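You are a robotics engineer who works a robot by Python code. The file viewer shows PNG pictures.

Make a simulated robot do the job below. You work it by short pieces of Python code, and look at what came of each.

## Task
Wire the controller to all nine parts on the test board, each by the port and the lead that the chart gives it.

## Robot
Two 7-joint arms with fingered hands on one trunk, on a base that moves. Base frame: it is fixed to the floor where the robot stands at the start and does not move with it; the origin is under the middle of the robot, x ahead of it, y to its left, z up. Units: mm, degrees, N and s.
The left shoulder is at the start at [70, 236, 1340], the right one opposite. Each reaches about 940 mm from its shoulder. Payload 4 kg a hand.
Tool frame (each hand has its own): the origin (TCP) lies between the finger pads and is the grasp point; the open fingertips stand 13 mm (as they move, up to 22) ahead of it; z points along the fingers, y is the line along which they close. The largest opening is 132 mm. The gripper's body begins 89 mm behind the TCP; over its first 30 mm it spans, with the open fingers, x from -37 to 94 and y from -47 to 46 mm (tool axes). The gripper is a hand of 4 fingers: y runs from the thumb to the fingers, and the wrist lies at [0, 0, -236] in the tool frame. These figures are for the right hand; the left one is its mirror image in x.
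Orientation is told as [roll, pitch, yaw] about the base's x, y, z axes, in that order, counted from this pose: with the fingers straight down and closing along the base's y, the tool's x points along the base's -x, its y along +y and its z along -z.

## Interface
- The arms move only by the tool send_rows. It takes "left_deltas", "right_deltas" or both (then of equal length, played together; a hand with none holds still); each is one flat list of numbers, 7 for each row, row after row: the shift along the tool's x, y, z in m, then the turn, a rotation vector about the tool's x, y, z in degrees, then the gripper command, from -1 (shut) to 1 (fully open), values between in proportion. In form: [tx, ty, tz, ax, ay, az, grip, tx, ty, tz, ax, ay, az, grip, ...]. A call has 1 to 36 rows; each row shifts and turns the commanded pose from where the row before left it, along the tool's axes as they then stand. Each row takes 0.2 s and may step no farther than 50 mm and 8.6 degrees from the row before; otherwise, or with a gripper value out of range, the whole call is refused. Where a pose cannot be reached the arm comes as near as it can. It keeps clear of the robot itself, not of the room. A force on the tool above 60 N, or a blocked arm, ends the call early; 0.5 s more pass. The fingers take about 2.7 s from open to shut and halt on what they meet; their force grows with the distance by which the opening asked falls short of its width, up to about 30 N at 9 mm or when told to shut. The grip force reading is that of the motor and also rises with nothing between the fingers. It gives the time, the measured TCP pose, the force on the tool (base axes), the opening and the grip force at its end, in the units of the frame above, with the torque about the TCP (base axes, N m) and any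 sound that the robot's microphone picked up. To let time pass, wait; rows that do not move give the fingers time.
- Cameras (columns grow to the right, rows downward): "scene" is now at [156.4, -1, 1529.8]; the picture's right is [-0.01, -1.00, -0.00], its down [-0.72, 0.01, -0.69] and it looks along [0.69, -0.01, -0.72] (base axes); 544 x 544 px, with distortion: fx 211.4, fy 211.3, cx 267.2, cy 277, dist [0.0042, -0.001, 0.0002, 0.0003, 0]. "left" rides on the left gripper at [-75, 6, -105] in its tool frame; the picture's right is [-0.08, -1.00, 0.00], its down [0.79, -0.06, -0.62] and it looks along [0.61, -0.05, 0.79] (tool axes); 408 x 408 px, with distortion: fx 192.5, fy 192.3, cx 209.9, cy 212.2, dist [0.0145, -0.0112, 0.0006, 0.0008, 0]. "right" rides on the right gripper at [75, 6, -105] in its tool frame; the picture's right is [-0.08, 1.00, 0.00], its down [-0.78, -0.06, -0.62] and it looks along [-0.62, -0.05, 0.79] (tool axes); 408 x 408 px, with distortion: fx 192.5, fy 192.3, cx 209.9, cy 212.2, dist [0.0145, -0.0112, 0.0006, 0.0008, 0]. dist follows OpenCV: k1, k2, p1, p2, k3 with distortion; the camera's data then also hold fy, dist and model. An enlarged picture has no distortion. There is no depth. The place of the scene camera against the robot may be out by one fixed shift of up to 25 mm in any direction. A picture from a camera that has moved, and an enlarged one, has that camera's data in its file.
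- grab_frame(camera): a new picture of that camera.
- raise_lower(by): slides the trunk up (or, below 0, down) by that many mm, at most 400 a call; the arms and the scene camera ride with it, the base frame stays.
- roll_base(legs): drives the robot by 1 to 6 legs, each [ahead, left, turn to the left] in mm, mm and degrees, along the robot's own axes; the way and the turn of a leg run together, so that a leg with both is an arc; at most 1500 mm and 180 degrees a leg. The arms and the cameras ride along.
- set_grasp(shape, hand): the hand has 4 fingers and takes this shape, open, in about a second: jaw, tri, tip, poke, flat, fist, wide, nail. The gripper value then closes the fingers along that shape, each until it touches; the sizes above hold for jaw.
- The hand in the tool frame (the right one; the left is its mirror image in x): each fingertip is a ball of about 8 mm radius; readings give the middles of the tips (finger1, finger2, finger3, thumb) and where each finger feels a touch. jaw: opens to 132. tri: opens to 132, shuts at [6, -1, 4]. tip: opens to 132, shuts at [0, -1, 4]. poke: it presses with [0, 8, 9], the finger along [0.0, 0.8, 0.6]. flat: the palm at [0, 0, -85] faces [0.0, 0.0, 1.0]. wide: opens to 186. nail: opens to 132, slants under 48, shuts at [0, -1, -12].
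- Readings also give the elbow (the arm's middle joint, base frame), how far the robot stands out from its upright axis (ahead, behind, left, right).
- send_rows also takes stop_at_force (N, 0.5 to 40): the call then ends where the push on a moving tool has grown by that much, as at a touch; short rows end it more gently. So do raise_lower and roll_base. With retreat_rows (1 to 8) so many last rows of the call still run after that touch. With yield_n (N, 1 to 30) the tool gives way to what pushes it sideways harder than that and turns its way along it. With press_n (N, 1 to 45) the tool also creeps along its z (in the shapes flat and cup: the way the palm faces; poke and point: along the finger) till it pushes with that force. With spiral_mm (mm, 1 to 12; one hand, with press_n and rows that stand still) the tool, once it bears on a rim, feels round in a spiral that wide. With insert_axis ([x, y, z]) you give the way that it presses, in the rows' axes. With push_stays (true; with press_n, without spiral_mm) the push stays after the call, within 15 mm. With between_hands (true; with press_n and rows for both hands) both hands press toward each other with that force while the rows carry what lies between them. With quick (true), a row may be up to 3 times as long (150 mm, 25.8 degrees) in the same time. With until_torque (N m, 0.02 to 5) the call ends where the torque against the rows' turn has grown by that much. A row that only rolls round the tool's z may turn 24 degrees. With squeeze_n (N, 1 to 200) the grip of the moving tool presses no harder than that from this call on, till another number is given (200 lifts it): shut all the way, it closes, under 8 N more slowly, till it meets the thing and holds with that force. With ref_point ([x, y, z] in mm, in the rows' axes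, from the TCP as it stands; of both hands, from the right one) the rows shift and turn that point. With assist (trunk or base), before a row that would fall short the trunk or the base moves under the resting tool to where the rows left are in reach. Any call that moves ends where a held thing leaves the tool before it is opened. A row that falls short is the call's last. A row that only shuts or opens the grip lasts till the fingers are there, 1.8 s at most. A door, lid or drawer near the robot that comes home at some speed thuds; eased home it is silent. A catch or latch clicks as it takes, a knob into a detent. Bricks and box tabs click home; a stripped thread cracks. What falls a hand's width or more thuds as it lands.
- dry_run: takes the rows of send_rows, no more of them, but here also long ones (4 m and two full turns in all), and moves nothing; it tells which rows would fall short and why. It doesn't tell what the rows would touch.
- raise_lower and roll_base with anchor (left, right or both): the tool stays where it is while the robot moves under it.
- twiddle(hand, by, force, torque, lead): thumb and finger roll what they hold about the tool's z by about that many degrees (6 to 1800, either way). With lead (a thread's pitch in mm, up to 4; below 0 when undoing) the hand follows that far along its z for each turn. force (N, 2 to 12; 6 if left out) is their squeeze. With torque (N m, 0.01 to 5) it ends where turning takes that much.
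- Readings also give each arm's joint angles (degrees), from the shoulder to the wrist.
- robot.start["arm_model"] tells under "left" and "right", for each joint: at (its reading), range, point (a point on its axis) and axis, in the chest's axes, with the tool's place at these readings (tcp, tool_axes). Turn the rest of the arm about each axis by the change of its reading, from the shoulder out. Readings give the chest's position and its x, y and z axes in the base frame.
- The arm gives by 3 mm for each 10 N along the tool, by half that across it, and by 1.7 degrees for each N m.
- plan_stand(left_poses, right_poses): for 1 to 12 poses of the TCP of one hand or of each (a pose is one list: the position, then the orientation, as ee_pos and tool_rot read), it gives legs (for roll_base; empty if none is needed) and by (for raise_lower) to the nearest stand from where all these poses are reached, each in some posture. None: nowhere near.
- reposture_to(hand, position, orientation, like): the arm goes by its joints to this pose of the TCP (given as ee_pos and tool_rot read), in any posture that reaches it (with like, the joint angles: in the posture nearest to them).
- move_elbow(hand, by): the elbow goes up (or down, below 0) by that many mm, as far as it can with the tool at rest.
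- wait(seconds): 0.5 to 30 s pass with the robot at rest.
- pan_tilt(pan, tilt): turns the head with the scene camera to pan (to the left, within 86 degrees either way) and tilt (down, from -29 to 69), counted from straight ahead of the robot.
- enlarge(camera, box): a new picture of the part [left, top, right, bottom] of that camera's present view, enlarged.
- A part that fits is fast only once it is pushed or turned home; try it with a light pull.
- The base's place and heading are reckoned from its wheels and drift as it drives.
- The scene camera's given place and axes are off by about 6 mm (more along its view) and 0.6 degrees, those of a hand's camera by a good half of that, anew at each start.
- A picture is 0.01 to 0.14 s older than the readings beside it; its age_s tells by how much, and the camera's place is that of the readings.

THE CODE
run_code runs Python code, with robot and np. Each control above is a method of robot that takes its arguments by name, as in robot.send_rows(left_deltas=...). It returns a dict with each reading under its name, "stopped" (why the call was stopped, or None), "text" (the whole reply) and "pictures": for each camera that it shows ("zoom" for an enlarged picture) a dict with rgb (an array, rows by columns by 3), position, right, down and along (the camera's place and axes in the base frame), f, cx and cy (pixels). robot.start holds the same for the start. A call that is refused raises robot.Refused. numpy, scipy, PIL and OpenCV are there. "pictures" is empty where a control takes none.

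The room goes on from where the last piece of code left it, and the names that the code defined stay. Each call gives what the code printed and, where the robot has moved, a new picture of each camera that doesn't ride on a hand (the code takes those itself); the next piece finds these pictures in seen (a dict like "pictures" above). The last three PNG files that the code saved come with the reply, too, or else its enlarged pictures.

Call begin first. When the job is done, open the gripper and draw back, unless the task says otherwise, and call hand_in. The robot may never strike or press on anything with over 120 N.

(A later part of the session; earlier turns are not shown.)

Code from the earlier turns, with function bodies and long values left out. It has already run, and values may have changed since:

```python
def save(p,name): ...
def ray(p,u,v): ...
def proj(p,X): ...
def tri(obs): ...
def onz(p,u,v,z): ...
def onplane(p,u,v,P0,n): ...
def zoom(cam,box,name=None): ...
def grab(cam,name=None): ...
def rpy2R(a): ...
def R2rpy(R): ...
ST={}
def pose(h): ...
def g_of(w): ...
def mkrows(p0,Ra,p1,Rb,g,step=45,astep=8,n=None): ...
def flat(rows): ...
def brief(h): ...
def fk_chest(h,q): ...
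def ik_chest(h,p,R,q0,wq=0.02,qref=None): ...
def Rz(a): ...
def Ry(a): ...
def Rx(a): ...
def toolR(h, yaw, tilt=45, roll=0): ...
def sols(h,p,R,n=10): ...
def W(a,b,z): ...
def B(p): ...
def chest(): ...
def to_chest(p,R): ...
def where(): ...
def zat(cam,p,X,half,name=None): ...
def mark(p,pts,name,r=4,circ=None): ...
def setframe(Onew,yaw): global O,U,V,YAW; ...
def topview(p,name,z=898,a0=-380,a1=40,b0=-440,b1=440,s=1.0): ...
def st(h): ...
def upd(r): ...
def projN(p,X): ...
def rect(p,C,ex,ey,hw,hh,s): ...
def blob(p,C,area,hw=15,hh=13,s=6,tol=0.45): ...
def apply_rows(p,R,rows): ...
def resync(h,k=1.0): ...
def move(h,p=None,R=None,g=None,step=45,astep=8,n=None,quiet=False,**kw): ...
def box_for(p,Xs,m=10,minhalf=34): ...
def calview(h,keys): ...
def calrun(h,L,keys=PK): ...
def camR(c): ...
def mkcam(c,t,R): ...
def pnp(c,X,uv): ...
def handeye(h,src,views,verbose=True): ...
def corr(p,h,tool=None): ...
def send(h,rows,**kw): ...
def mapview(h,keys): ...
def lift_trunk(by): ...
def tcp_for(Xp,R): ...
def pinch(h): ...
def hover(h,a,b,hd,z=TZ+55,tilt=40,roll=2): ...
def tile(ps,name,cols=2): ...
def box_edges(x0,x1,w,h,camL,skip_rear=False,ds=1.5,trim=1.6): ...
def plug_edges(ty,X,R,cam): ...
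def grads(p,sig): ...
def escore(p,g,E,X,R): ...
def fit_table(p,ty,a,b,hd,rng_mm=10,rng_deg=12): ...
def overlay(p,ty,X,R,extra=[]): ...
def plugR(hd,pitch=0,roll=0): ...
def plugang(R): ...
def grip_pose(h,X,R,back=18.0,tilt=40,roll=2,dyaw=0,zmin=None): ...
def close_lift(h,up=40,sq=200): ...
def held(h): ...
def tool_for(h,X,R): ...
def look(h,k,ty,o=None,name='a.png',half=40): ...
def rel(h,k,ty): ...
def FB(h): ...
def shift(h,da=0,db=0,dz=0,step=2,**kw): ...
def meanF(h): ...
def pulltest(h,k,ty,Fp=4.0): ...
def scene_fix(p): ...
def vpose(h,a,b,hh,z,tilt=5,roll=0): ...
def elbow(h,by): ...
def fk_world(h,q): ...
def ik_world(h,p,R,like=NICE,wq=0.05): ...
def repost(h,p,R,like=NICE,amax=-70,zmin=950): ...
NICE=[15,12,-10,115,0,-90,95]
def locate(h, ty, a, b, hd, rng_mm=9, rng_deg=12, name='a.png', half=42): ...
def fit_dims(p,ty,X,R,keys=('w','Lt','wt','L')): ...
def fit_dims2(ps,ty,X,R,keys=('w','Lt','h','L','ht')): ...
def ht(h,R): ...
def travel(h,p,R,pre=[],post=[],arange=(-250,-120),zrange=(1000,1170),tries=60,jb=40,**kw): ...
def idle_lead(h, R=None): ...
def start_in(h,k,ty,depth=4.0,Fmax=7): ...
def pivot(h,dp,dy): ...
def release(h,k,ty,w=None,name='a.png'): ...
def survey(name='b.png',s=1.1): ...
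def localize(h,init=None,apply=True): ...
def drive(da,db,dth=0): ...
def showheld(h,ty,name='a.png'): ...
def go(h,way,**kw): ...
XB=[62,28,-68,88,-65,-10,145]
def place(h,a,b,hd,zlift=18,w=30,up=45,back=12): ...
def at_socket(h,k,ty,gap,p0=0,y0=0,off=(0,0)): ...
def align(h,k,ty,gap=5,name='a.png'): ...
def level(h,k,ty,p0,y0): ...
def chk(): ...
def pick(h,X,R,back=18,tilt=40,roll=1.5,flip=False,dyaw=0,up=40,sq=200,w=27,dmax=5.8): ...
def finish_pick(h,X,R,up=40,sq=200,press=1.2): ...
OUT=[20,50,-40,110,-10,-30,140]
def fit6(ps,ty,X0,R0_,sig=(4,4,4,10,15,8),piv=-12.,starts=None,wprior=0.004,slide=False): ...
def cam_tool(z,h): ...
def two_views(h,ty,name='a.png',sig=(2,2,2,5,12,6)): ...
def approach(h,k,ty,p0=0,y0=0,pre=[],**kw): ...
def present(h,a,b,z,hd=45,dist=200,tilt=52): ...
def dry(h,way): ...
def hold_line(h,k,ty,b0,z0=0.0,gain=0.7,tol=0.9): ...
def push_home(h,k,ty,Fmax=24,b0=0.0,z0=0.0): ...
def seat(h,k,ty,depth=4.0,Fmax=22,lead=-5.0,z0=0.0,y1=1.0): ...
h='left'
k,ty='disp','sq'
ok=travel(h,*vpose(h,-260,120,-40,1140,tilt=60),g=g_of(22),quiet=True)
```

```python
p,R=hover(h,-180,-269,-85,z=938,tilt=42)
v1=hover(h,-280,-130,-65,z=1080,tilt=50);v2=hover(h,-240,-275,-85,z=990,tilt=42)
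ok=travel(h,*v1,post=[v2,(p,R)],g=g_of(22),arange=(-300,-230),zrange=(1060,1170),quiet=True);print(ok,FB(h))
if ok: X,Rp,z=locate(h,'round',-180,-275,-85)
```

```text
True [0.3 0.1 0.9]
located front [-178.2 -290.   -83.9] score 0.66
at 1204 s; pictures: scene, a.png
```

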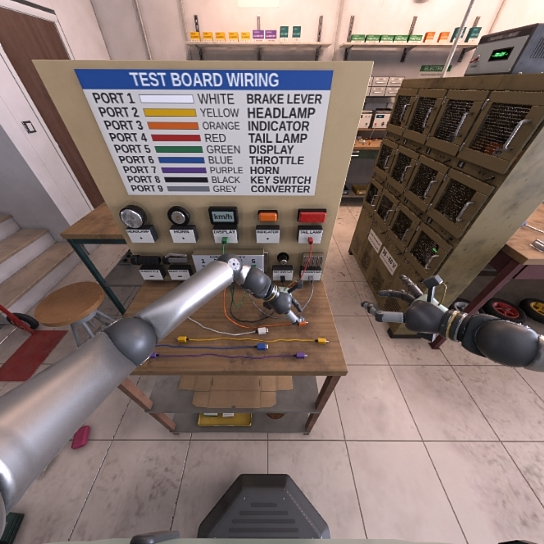

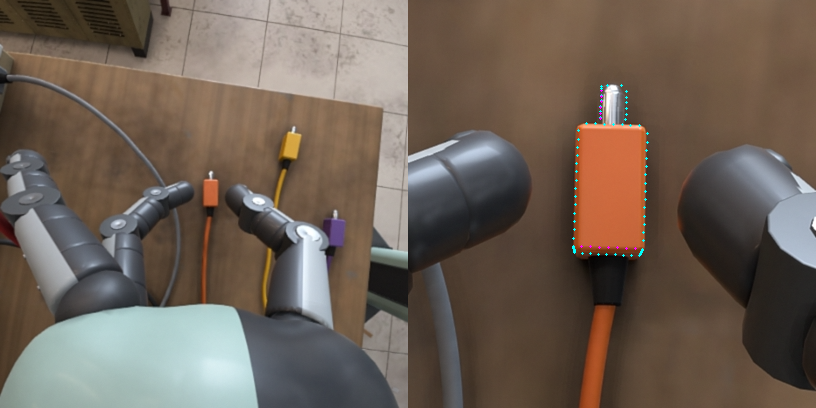

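```python
ok=pick(h,X,Rp,back=18.5,tilt=44,roll=2,up=30,w=22);print(ok)
if ok:
    showheld(h,'round');shift(h,-80,30,20,step=12,stop_at_force=6);print(FB(h))
```

```text
left B [-178.6 -267.5  896. ] err [ 1.6 -0.1  5.6] 0.3 deg F [1.3 0.3 1.1] w 20.8 q [ 52.   8. -58.  60. -58. -10. 120.] stop stopped in row 7 (left hand): the force on the tool changed by as much as was asked; the c
pinch at [-179.2 -270.5  892.9] rel plug [-19.6   1.    5.1] [None, None, None, [6.0, -23.5, 15.4]]
pressed [ 1.  -0.6  2.3] [-19.5   1.1   4.9]
[[-23.0, 76.5, 4.0], [-0.2, 11.4, 5.9], [22.8, 86.4, 0.1], [-0.2, -14.3, 3.6]] w 7.4 gf 14.1 [None, [-0.1, 6.2, 4.7], None, [0.0, -8.4, 4.4]] F [0.1, -0.2, -0.3]
True
[ 0.6 -0.3 -0.4]
at 1216 s; pictures: scene, a.png
```

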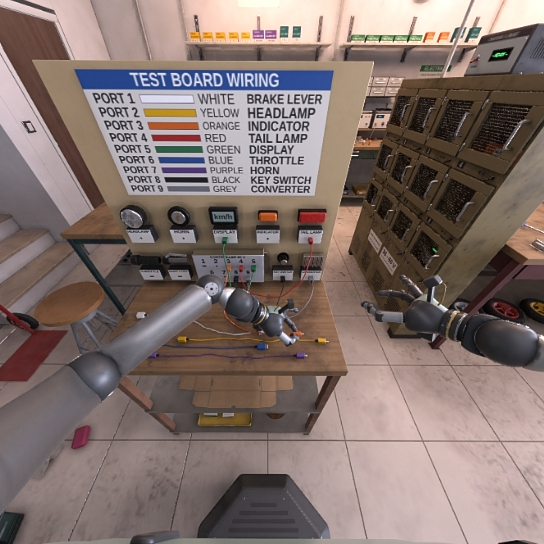

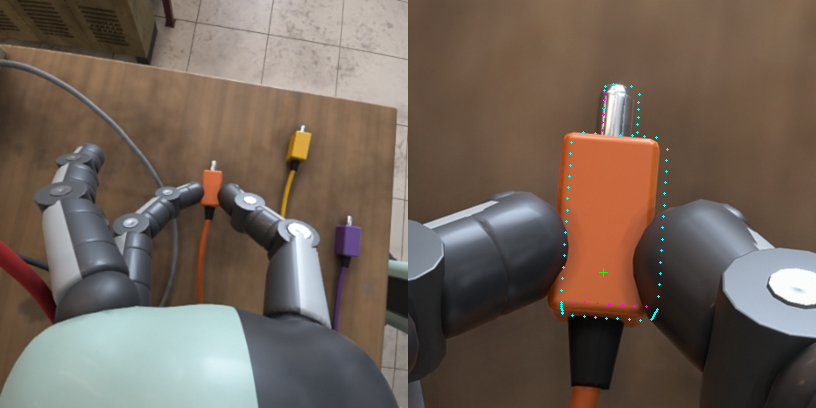

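```python
ph,po=present(h,-170,-190,1135,hd=45,tilt=50)
ok=travel(h,*ph,pre=[hover(h,-240,-220,-68,z=1070,tilt=48)],step=20,astep=6,quiet=True);print(ok,FB(h))
ok2=ok and travel('right',*po,g=g_of(50),arange=(-280,-200),zrange=(1040,1130),quiet=True);print(ok2)
if ok and ok2: za,zb,p2=two_views(h,'round');save(p2,'b.png')
```

```text
via [([-179.0, -190.0, 1162.0], [-66.0, 38.0])] try 23
left B [-178.1 -191.2 1161. ] err [-6.5 -4.2 23.3] 24.0 deg F [ 0.8 -0.3  0.1] w 7.7 q [ 74.  20. -51.  90. -84. -14. 173.] stop 
False [ 0.8 -0.3  0.1]
False
at 1220 s; pictures: scene
```

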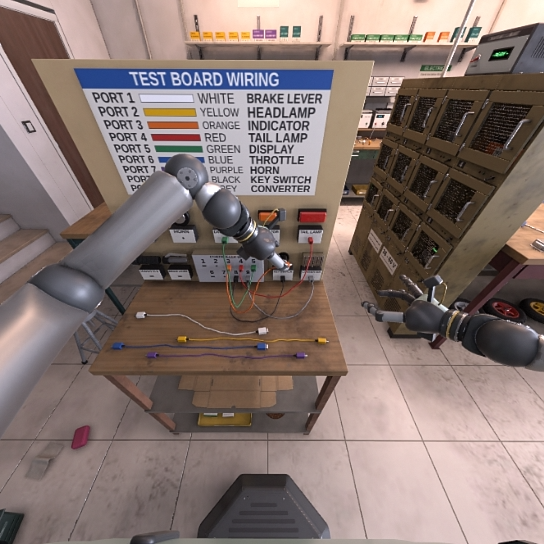

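```python
resync(h);print(ST['left_joint angles'])
ph,po=present(h,-170,-170,1125,hd=45,tilt=52)
for like in (NICE,[40,20,-30,100,-20,-60,140],OUT):
    q,e=ik_world(h,*ph,like);print(q.round(0),e)
ok=repost(h,*ph,like=[40,20,-30,100,-20,-60,140],amax=-50,zmin=1040);print(ok)
```

```text
[74.0, 19.9, -51.3, 90.2, -83.5, -14.1, 173.3]
[ 28. -22. -18. 108.  73. -99.  -3.] 0.14271040670595642
[ 42.  12. -23. 106. -83. -48. 171.] 1.7130747940627404
[ 42.  12. -23. 106. -83. -48. 171.] 1.7130984795513333
q [ 42.  12. -23. 106. -83. -48. 171.] e 1.7 amax -82 zmin 1119 b -212..-83
left [-171.5 -168.1 1127. ] [ 43.  13. -24. 107. -83. -47. 173.] None
True
at 1222 s; pictures: scene
```

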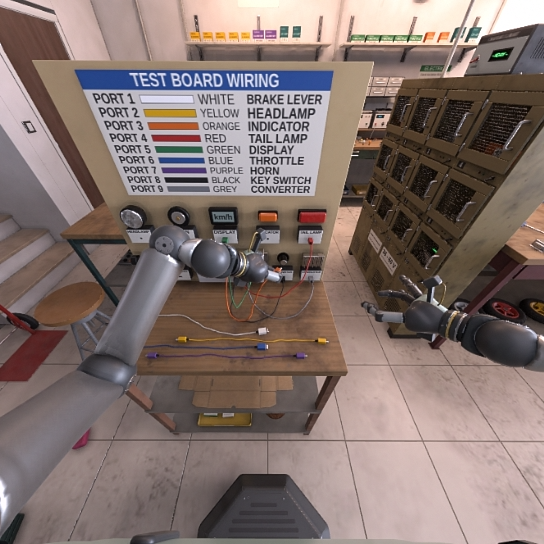

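```python
print(chest()[0])
ok2=travel('right',*po,g=g_of(50),arange=(-280,-200),zrange=(1040,1130),quiet=True);print(ok2)
if ok2: za,zb,p2=two_views(h,'round');save(p2,'b.png')
k,ty='ind','round'
print(dry(h,[hover(h,-140,-160,-20,z=1135,tilt=60),at_socket(h,k,ty,50),at_socket(h,k,ty,7),at_socket(h,k,ty,-14)])[:400])
```

```text
[ 178.1 -186.2 1342.2]
True
fit [-158.4 -183.8 1124. ] [-46.3  -9.8  -5.6] 0.53 pinch in plug [-18.7  -0.2   3.9] idle lead 5.0 gf 13.5
every row is in reach
left fingertips at the last pose, as now bent (base frame): [[975.0, -104.0, 1153.0], [961.0, -169.0, 1130.0], [937.0, -91.0, 1127.0], [961.0, -195.0, 1129.0]]
at 1224 s; pictures: scene, a.png, b.png
```

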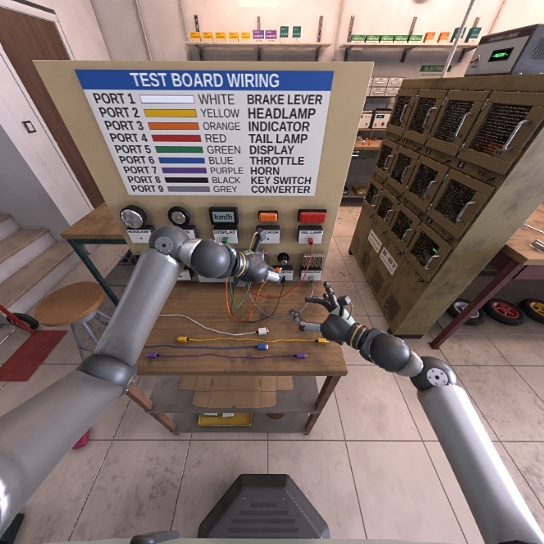

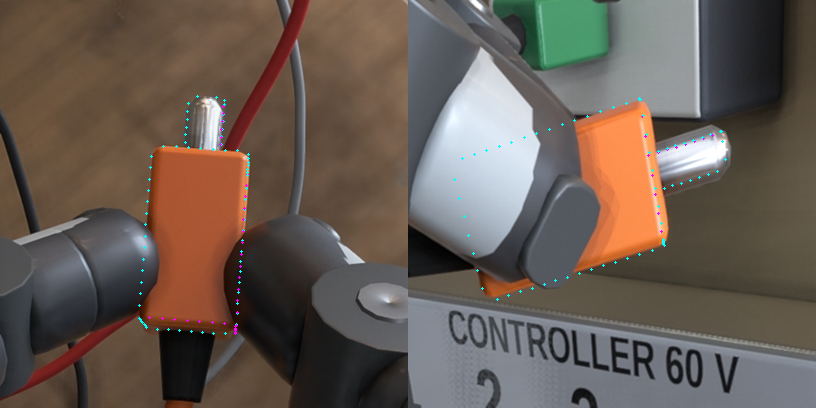

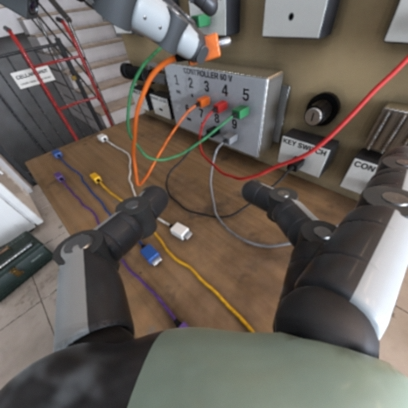

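```python
ok=travel('right',*vpose('right',-260,-450,35,1110,tilt=68),g=g_of(50),quiet=True);print(ok)
d=approach(h,k,ty,p0=0,y0=0,pre=[hover(h,-140,-160,-20,z=1135,tilt=60)],arange=(-160,-90),zrange=(1110,1170))
```

```text
True
ang [-0.1 -0.2 -0.2] tip [-6.3 -1.3  0.4] socket [ 1.2 -2.9  6.5  6.7 32.6]
[0.3 0.1 1.1]
ang [-0.2 -0.2 -0.2] tip [-5.6 -0.6  2. ] socket [ 0.4 -4.3  6.5  6.5 32.2]
[0.6 0.2 0.2]
at 1231 s; pictures: scene, a.png
```

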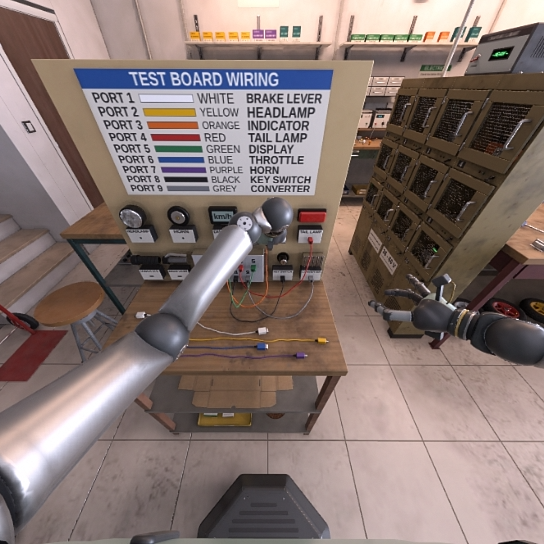

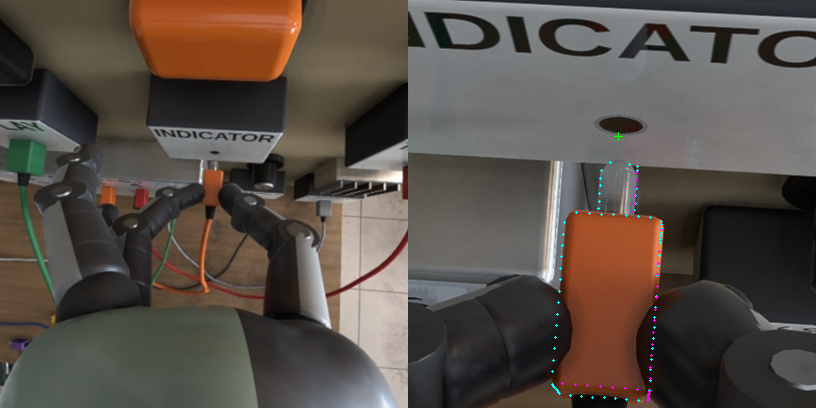

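```python
shift(h,0.6,0.2,-1.0);print(rel(h,k,ty))
sn=seat(h,k,ty,lead=None,Fmax=22)
```

```text
[-5.4 -1.8 -0.8]
   [-3.6 -0.5  1.5] [-0.1  0.2 -0.3]
   [-0.5 -2.4 -0.9] [-0.8  0.1 -0.8]
   [ 0.8  0.7 -0.1] [-2.  -0.4  0.3]
   [ 1.5 -1.   0.6] [-2.4  0.2 -0.6]
   [ 2.  -0.7  0.7] [-3.3  0.6 -0.1]
   [5.3 0.  0.9] [-5.1  0.3  0.5]
socket seen None | plug tip rel [5.3 0.  0.9] [-0.1 -0.1 -0.2]
   [ 5.1 -0.6  1.6] [-6.1  1.   0.6] 
   [ 6.4  0.1 -0.4] [-8.4  1.6  1.2] 
   [ 6.7  0.3 -0.2] [-8.6  1.   0.5] 
   [ 8.1 -0.1  1.3] [-10.8   0.6   0.6] 
SOUND: heard: snap
   [10.1  0.  -1.6] [-9.8  0.3  1.4] 
   [10.4 -0.1 -1.7] [-8.4  0.2  1.4] 
   [10.5 -0.4 -0.9] [-11.5   1.6  -0.3] 
   [10.7 -0.5 -0.9] [-14.2   0.6  -1.1] 
snap True
socket seen None | plug tip rel [10.7 -0.5 -0.9] [-0.2 -0.  -0. ]
at 1241 s; pictures: scene, b.png, a.png
```

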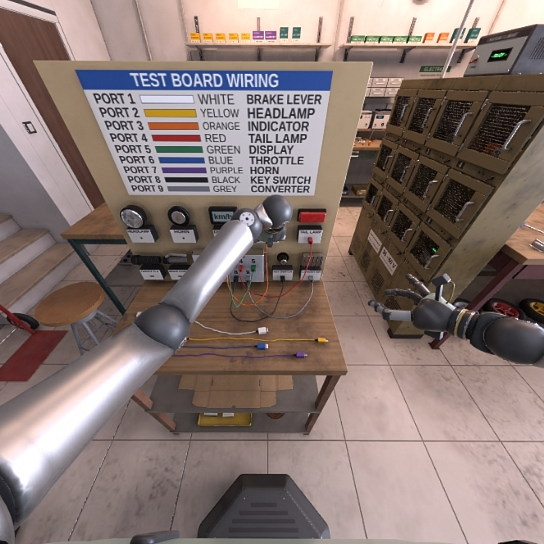

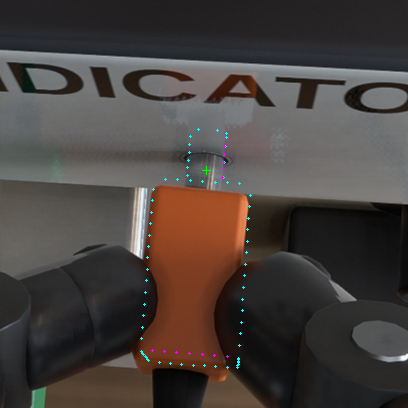

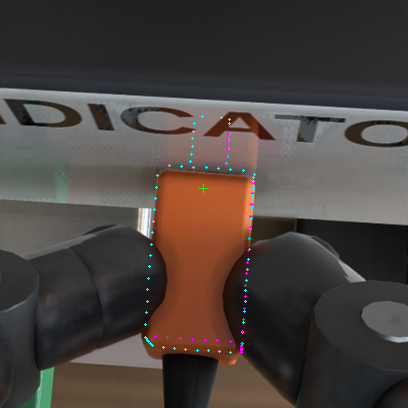

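```python
release(h,k,ty)
shift(h,-70,0,0,step=20)
ok=go(h,[hover(h,-200,-120,-5,z=1150,tilt=68),hover(h,-230,100,-10,z=1130,tilt=68)],g=g_of(27),quiet=True);print(ok,B(pose(h)[0]))
Zs=survey('b.png',s=1.3)
```

```text
pull [ 4.2 -0.6  1.2] [10.3 -1.2 -2.5]
eased [ 3.  -0.9 -0.1] [10.4 -1.  -2.3]
F [ 0.5 -0.   0. ]
True [-235.3  102.2 1129.8]
at 1258 s; pictures: scene, a.png, b.png
```

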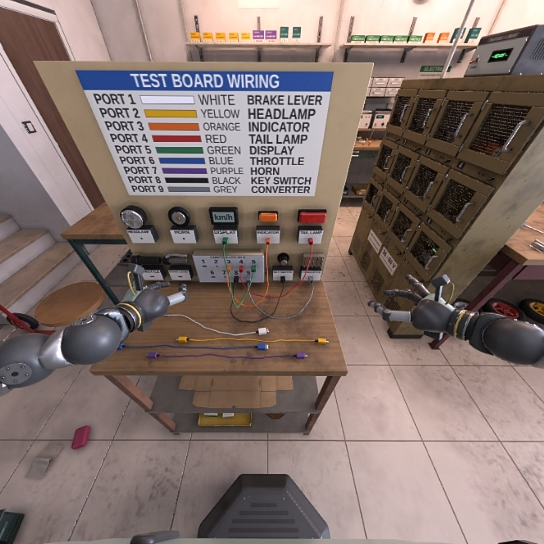

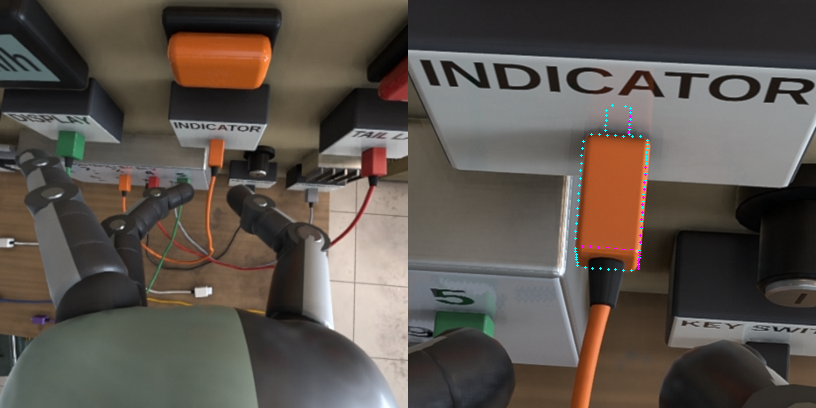

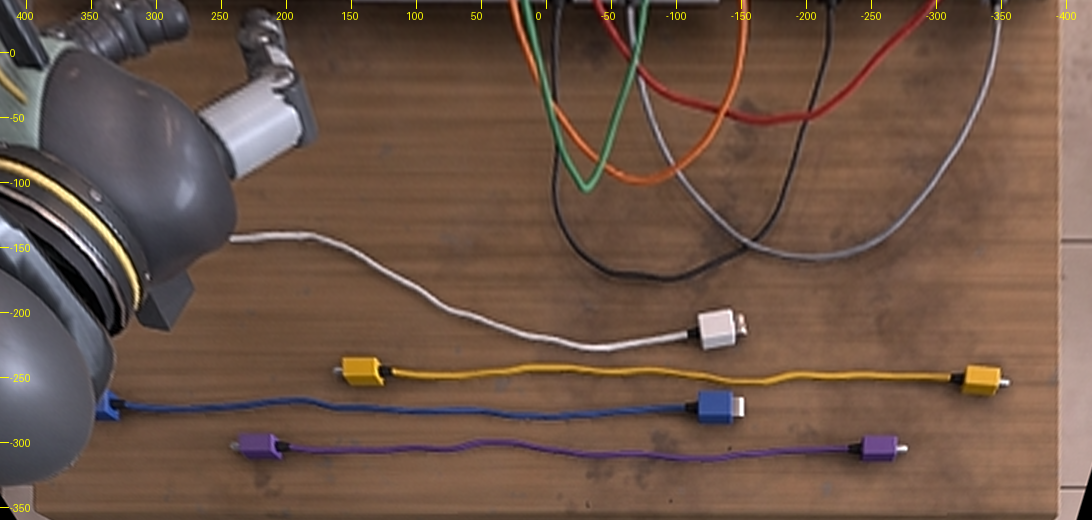

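```python
for tl in (10,20,30,44):
    p,R=hover(h,-141,328,88,z=895,tilt=tl)
    t=dry(h,[hover(h,-200,250,30,z=1050,tilt=45),(p+[0,0,70],R),(p,R)]);print(tl,t[:220].replace('\n',' | '))
    q,e=ik_world(h,p,R,NICE);print(q.round(0),e)
print(ST['left_joint angles'])
```

```text
10 every row is in reach | left fingertips at the last pose, as now bent (base frame): [[711.0, 317.0, 917.0], [789.0, 296.0, 896.0], [710.0, 272.0, 909.0], [834.0, 295.0, 896.0]]
[ 40.  17.   3.  57.   8. -98. 157.] 0.039653772163606084
20 every row is in reach | left fingertips at the last pose, as now bent (base frame): [[711.0, 314.0, 921.0], [789.0, 296.0, 896.0], [709.0, 270.0, 905.0], [833.0, 295.0, 896.0]]
[ 38.  20.  -9.  61.   9. -97. 164.] 0.034804286281281786
30 every row is in reach | left fingertips at the last pose, as now bent (base frame): [[712.0, 309.0, 923.0], [790.0, 296.0, 896.0], [709.0, 269.0, 900.0], [834.0, 294.0, 896.0]]
[ 38.  23. -22.  62.  11. -97. 171.] 0.033251525606083944
44 every row is in reach | left fingertips at the last pose, as now bent (base frame): [[711.0, 303.0, 925.0], [789.0, 296.0, 896.0], [709.0, 270.0, 893.0], [833.0, 294.0, 896.0]]
[ 42.  25. -44.  58.  25. -97. 171.] 0.03730496242256816
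[38.2, 79.4, -62.2, 141.0, 1.8, -51.8, 167.9]
at 1258 s; pictures: scene
```

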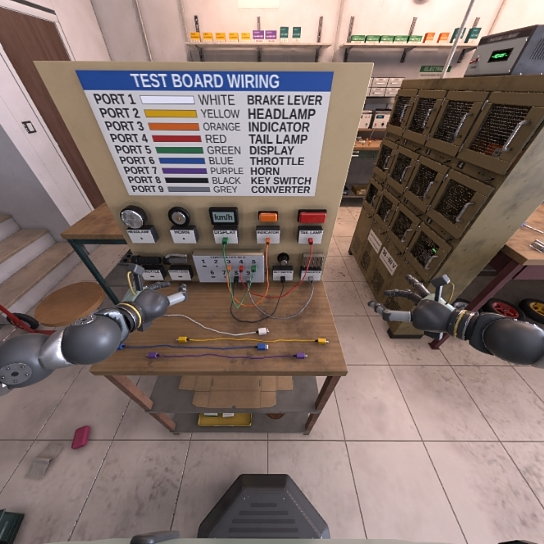

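```python
p,R=hover(h,-141,322,88,z=940,tilt=30)
ok=go(h,[hover(h,-200,250,30,z=1050,tilt=45),(p+[0,0,40],R),(p,R)],g=g_of(27),quiet=True);print(ok,ST['left_joint angles'])
if ok: X,Rp,z=locate(h,'flat',-141,330,88)
```

```text
True [38.1, 24.6, -20.3, 69.1, 5.7, -103.8, 173.6]
located front [-146.4  339.5   93.4] score 0.70
at 1266 s; pictures: scene, a.png
```

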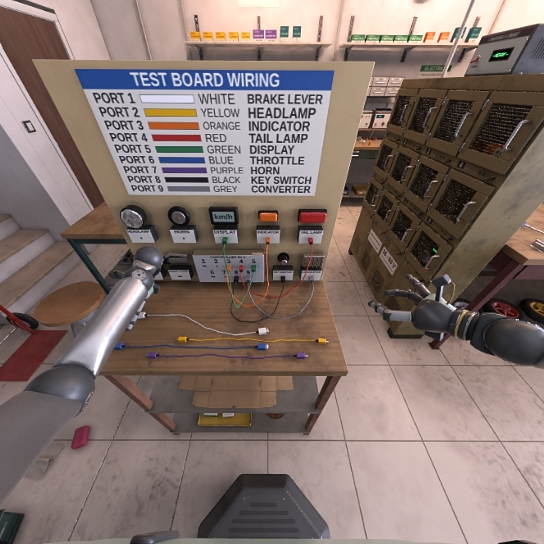

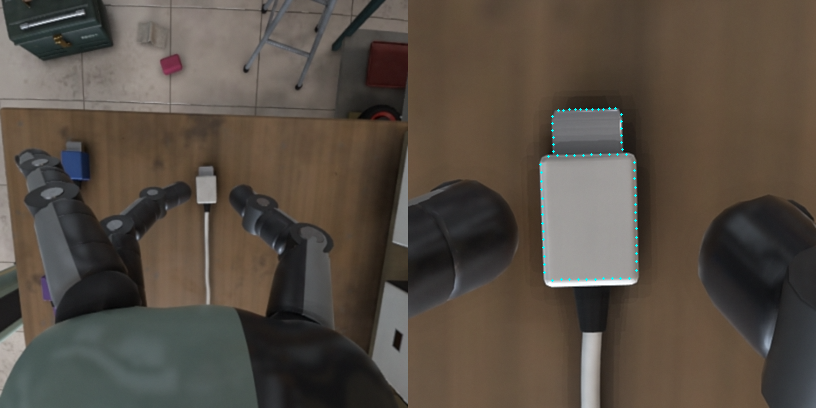

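```python
ok=pick(h,X,Rp,back=13,tilt=22,roll=1,up=30,w=27,sq=15);print(ok)
if ok:
    showheld(h,'flat')
    pq,Rq=tool_for(h,W(-170,470,925),plugR(80))
    ok=go(h,[(pq,Rq)],step=12,astep=5,quiet=True);print(ok,FB(h))
    Zs=survey('b.png',s=1.3)
```

```text
left B [-145.9  324.2  896. ] err [ 0.1 -0.4  4.8] 0.4 deg F [ 1.4 -0.3  0.9] w 26.6 q [ 38.  20. -14.  61.  21. -98. 161.] stop stopped in row 7 (left hand): the force on the tool changed by as much as was asked; the c
pinch at [-145.1  325.8  892.1] rel plug [-13.8  -0.5   4.3] [None, None, None, [6.6, -26.0, 15.2]]
pressed [ 1.7 -0.8  4.5] [-13.6  -0.    4.2]
[[-23.0, 89.4, 0.1], [0.3, 15.0, 4.9], [23.6, 87.3, -0.2], [0.4, -16.4, 3.9]] w 14.7 gf 7.0 [None, [-0.4, 8.7, 5.9], None, [0.0, -10.4, 3.1]] F [-0.1, 0.2, 0.1]
True
True [ 0.5 -0.2 -0.3]
at 1277 s; pictures: scene, a.png, b.png
```

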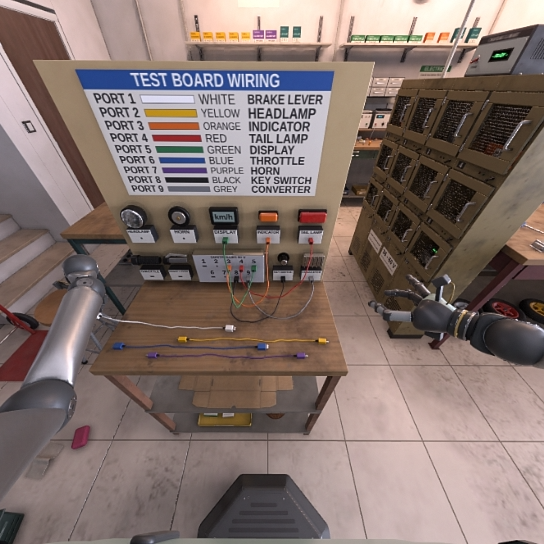

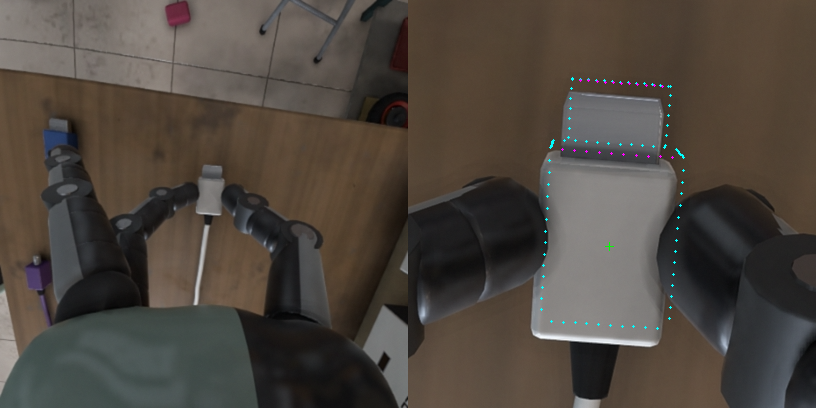

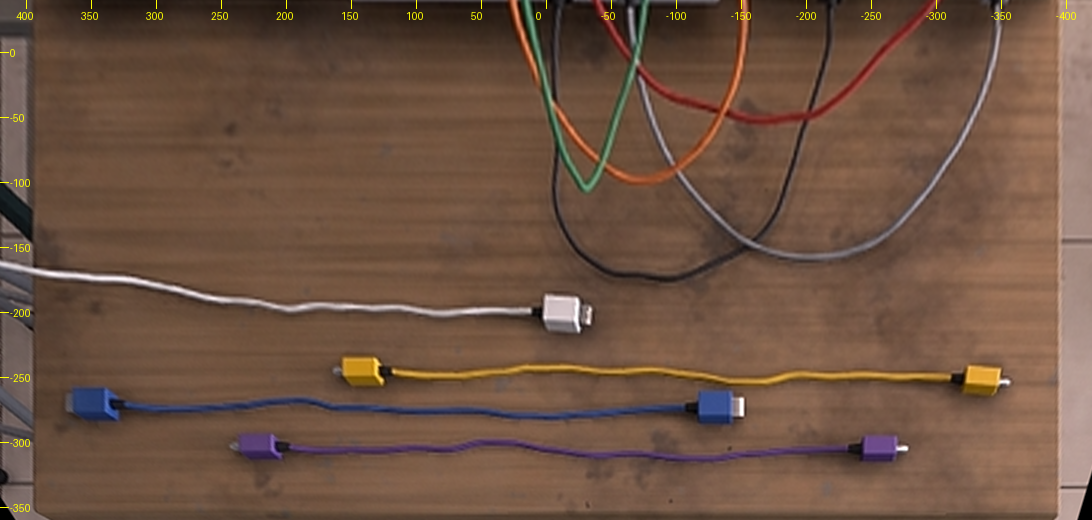

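```python
ok=go(h,[tool_for(h,W(-165,505,925),plugR(78)),tool_for(h,W(-95,440,925),plugR(45)),tool_for(h,W(-65,360,920),plugR(15))],step=12,astep=5,quiet=True);print(ok,FB(h))
if ok:
    ok=place(h,-80,345,12,w=30,up=45);print(ok)
    X,Rp,z=locate(h,'flat',-80,345,12,rng_mm=14,rng_deg=30)
    Zs=survey('b.png',s=1.3)
```

```text
True [-0.6  0.5 -0.6]
release at [-67.3 349.5 890. ]
True
located front [-69.1 348.9   8. ] score 0.61
at 1289 s; pictures: scene, a.png, b.png
```

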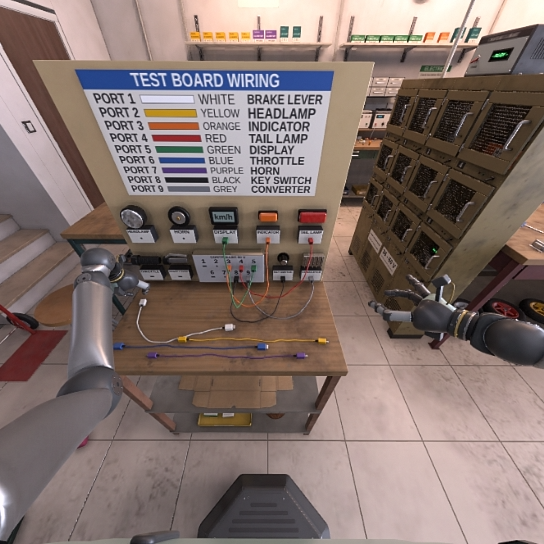

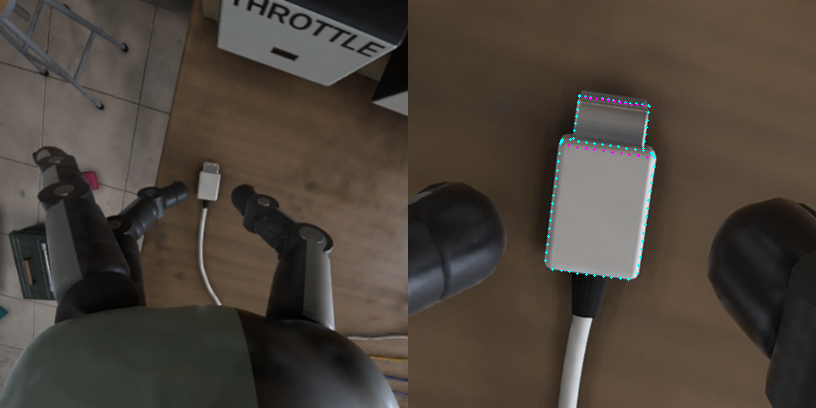

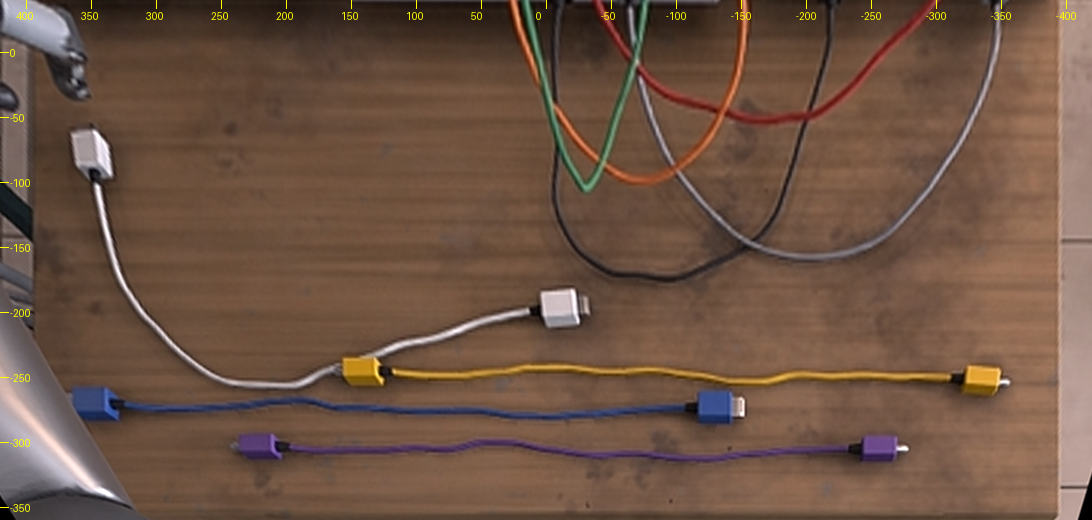

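```python
shift(h,-60,0,60,step=20)
p,R=hover(h,-195,-4,-83,z=938,tilt=42)
v1=hover(h,-200,220,-30,z=1020,tilt=45);v2=hover(h,-240,40,-80,z=985,tilt=42)
ok=travel(h,*v2,pre=[v1],post=[(p,R)],g=g_of(27),arange=(-260,-190),zrange=(980,1080),quiet=True);print(ok,FB(h),ST['left_joint angles'])
if ok: X,Rp,z=locate(h,'flat',-195,-10,-83)
```

```text
NO PATH: left hand would fall short: row 13, 14, 15, 16, 17, 18, 19, 20 (row 13: the arm would meet the robot's body; short by 15.0 mm and 4.0 degrees; another posture of the arm reaches the last pose; with assist the robot looks for a place from which the rows are in reach)
False [ 0.5 -0.3 -1. ] [32.4, 8.4, 29.8, 87.9, -15.3, -99.4, 85.2]
at 1290 s; pictures: scene
```

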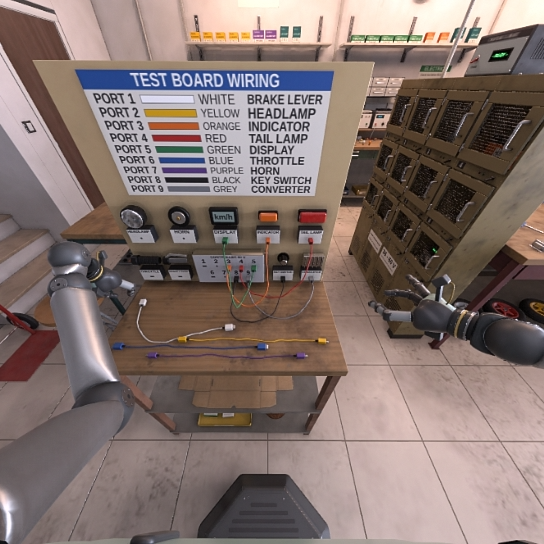

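```python
v2=hover(h,-240,50,-80,z=1000,tilt=42)
ok=repost(h,*v2,like=XB,amax=-50,zmin=950);print(ok)
if ok:
    ok=go(h,[(p,R)],g=g_of(27),quiet=True);print(ok,FB(h))
    if ok: X,Rp,z=locate(h,'flat',-195,-10,-83)
```

```text
q [ 49.  56. -48.  97. -69.   9. 131.] e 0.0 amax 38 zmin 990 b 32..461
NOT MOVED
False
at 1290 s; pictures: none, as the robot has not moved
```

```python
ok=go(h,[hover(h,-260,300,0,z=1060,tilt=45)],quiet=True);print(ok,ST['left_joint angles'])
ok=repost(h,*hover(h,-290,180,-45,z=1060,tilt=48),like=[30,45,-35,115,-35,-35,135],amax=-60,zmin=960);print(ok)
if ok: ok=repost(h,*v2,like=XB,amax=-60,zmin=950);print(ok)
if ok:
    ok=go(h,[(p,R)],g=g_of(27),quiet=True);print(ok,FB(h))
    if ok: X,Rp,z=locate(h,'flat',-195,-10,-83)
```

```text
True [18.3, -8.0, 35.1, 127.6, 38.7, -103.0, 15.8]
q [-11.  62.  21. 122. -66.  -2. 153.] e 0.0 amax -152 zmin 1054 b 166..526
left [-291.1  182.7 1061.8] [-12.  61.  22. 122. -67.  -2. 153.] None
True
q [ 49.  55. -48.  97. -69.   9. 131.] e 0.0 amax -132 zmin 994 b 44..267
left [-239.4   53.3 1003.2] [ 48.  56. -47.  98. -70.   9. 131.] None
True
True [ 0.1  1.  -0.4]
located front [-196.3  -24.   -84.4] score 0.72
at 1302 s; pictures: scene, a.png
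```

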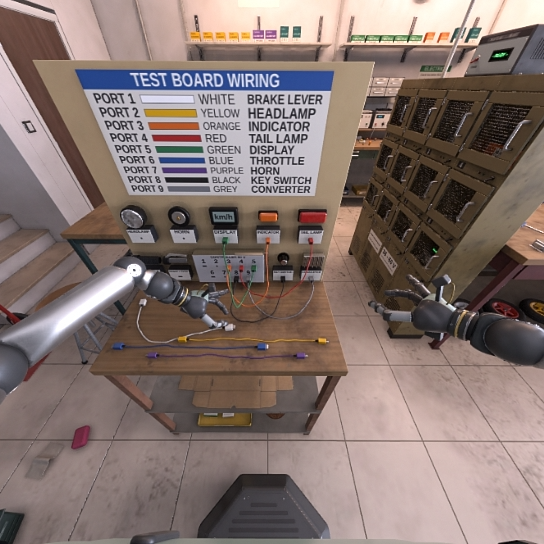

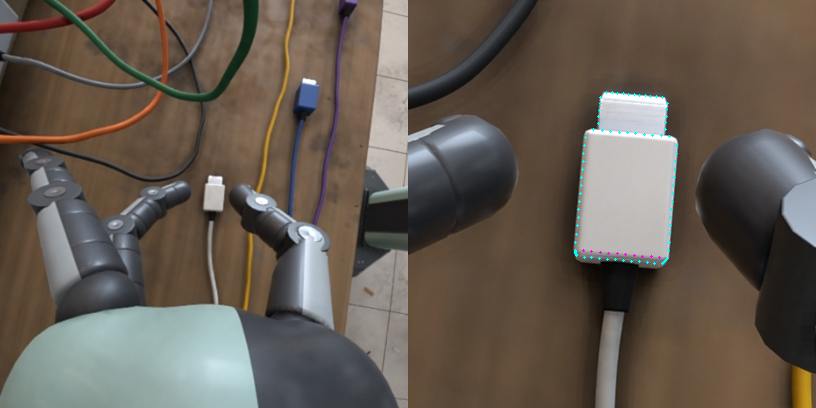

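```python
ok=pick(h,X,Rp,back=18.5,tilt=44,roll=2,up=20,w=27);print(ok)
if ok:
    showheld(h,'flat')
    ok=go(h,[tool_for(h,W(-175,30,910),plugR(-70)),tool_for(h,W(-95,75,915),plugR(-40))],step=12,astep=5,quiet=True);print(ok,FB(h))
    Zs=survey('b.png',s=1.3)
```

```text
left B [-197.5   -1.5  895.3] err [-0.3  1.   4.9] 0.4 deg F [0.8 0.7 0.9] w 24.7 q [ 48.  40. -55.  73. -65.   9. 113.] stop stopped in row 7 (left hand): the force on the tool changed by as much as was asked; the c
pinch at [-198.1   -4.5  892.3] rel plug [-19.7   0.1   4.5] [None, None, None, [6.2, -26.0, 14.7]]
pressed [-0.1 -1.6  0.8] [-19.2   0.7   3.5]
[[-23.2, 78.8, 3.6], [-0.1, 13.3, 5.5], [22.6, 77.6, 3.2], [0.0, -18.0, 2.5]] w 14.2 gf 13.9 [None, [0.3, 7.7, 5.7], None, [0.1, -11.1, 3.8]] F [-0.6, -0.4, 0.1]
True
True [ 1.  -0.1 -0.3]
at 1312 s; pictures: scene, a.png, b.png
```

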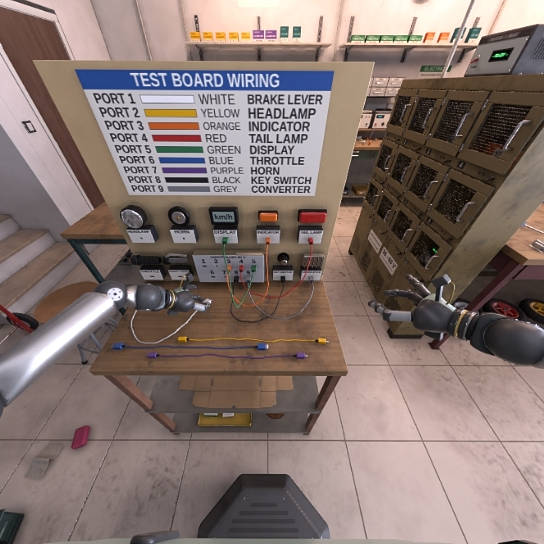

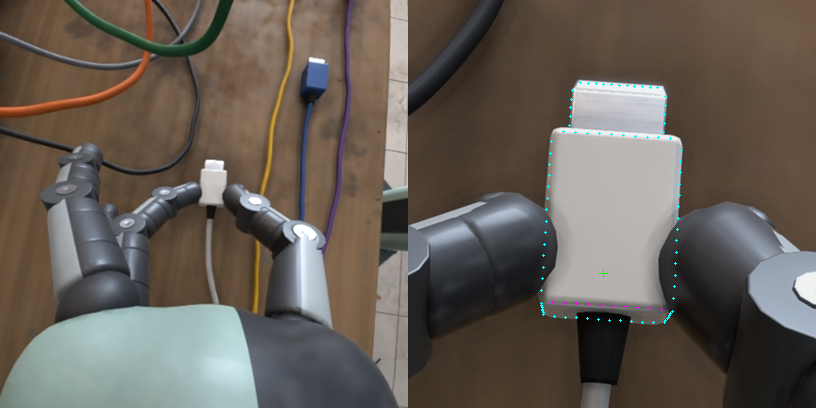

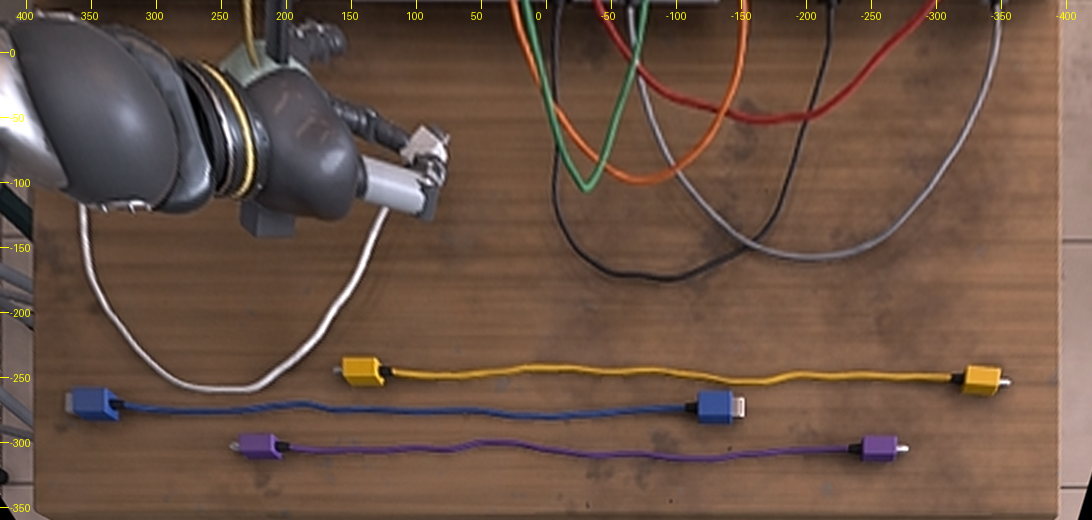

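```python
ok=place(h,-80,150,-20,w=30,up=45);print(ok)
X,Rp,z=locate(h,'flat',-80,150,-20,rng_mm=12,rng_deg=25)
shift(h,-100,0,70,step=20)
Zs=survey('b.png',s=1.3)
```

```text
left B [-88.5 155.  903.3] err [0.5 0.1 8. ] 0.2 deg F [-0.8  0.3  1.3] w 13.6 q [ 32.  46. -39.  85. -37. -27. 152.] stop stopped in row 4 (left hand): the force on the tool changed by as much as was asked; the c
release at [-68.3 145.9 896.8]
True
located front [-68.2 146.2  -9.5] score 0.63
at 1321 s; pictures: scene, a.png, b.png
```

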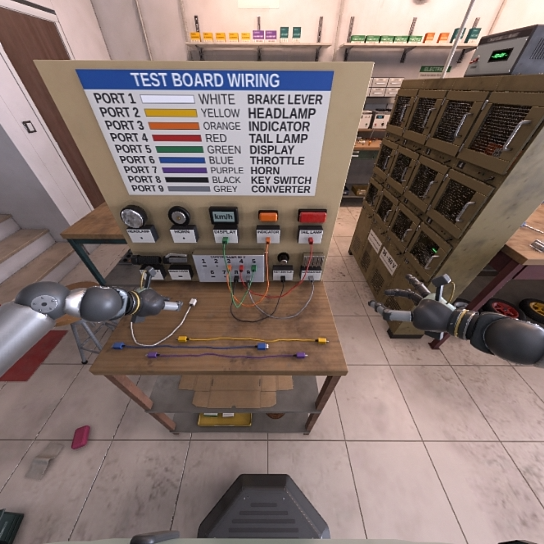

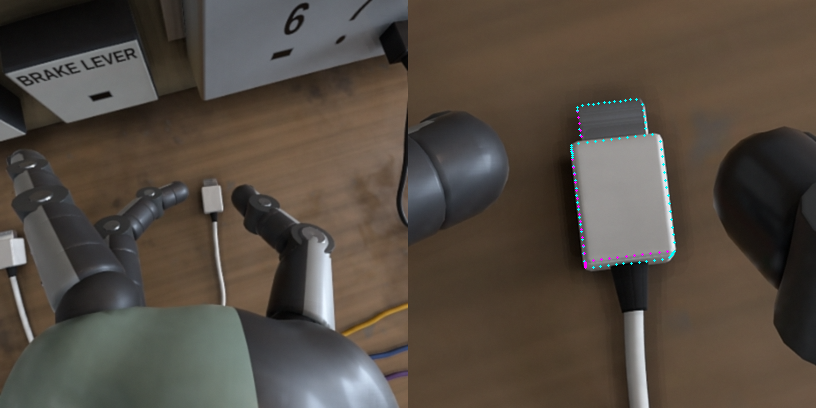

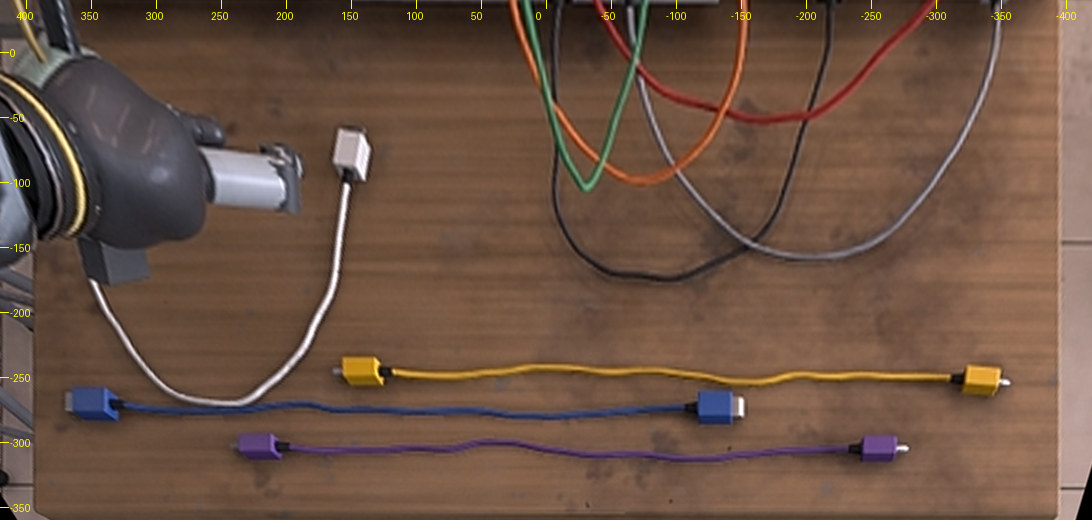

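```python
p,R=hover(h,-274,-124,-90,z=938,tilt=42)
v1=hover(h,-260,80,-55,z=1020,tilt=45);v2=hover(h,-310,-90,-88,z=985,tilt=42)
ok=travel(h,*v2,pre=[v1],post=[(p,R)],g=g_of(27),arange=(-320,-270),zrange=(980,1080),quiet=True);print(ok,FB(h),ST['left_joint angles'])
if ok: X,Rp,z=locate(h,'flat',-274,-130,-90)
```

```text
True [ 0.3 -0.1 -0.4] [44.3, 34.4, -51.4, 95.3, -68.9, -6.4, 128.6]
located front [-272.8 -144.3  -89.9] score 0.69
at 1326 s; pictures: scene, a.png
```

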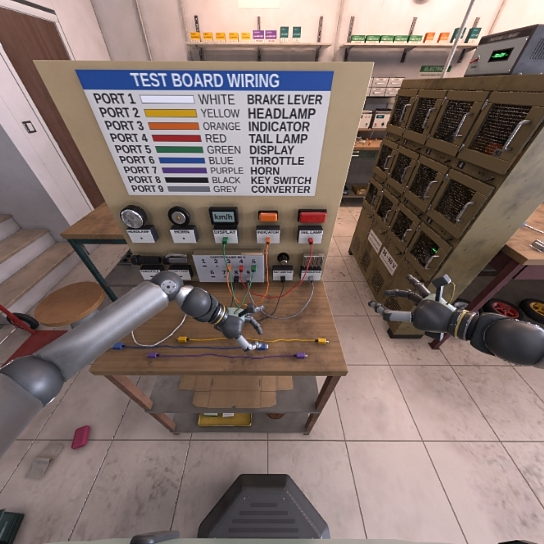

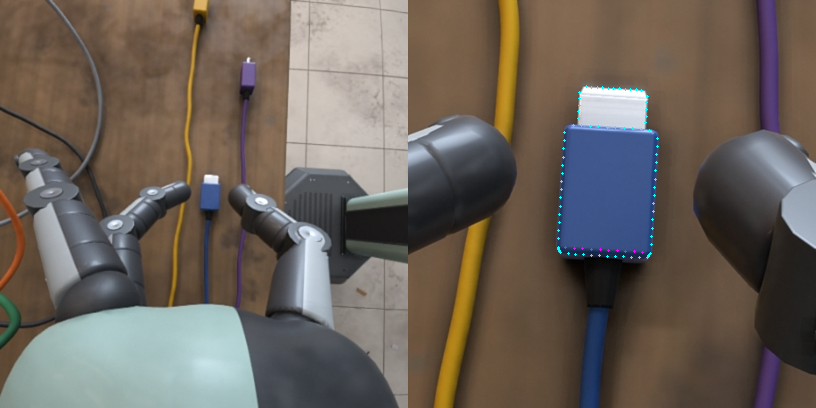

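```python
ok=pick(h,X,Rp,back=18.5,tilt=44,roll=2.5,up=35,w=26);print(ok)
showheld(h,'flat') if ok else save(grab(h),'a.png')
```

```text
left B [-271.5 -123.3  894.3] err [-0.3 -1.4  3.9] 0.4 deg F [1.  0.1 1. ] w 26.2 q [ 40.  34. -52.  90. -63.  -5. 120.] stop stopped in row 7 (left hand): the force on the tool changed by as much as was asked; the c
pinch at [-272.3 -126.2  891.3] rel plug [-18.1   0.5   3.5] None
pressed [-0.5 -0.5  0.9] [-18.2   0.4   3.2]
[[-22.9, 76.6, 2.7], [0.2, 14.1, 4.7], [22.0, 77.8, 4.0], [0.3, -16.9, 2.5]] w 15.6 gf 13.2 [None, [0.3, 9.6, 4.7], None, [0.9, -10.0, 2.9]] F [-0.3, 0.4, -0.6]
True
at 1333 s; pictures: scene, a.png
```

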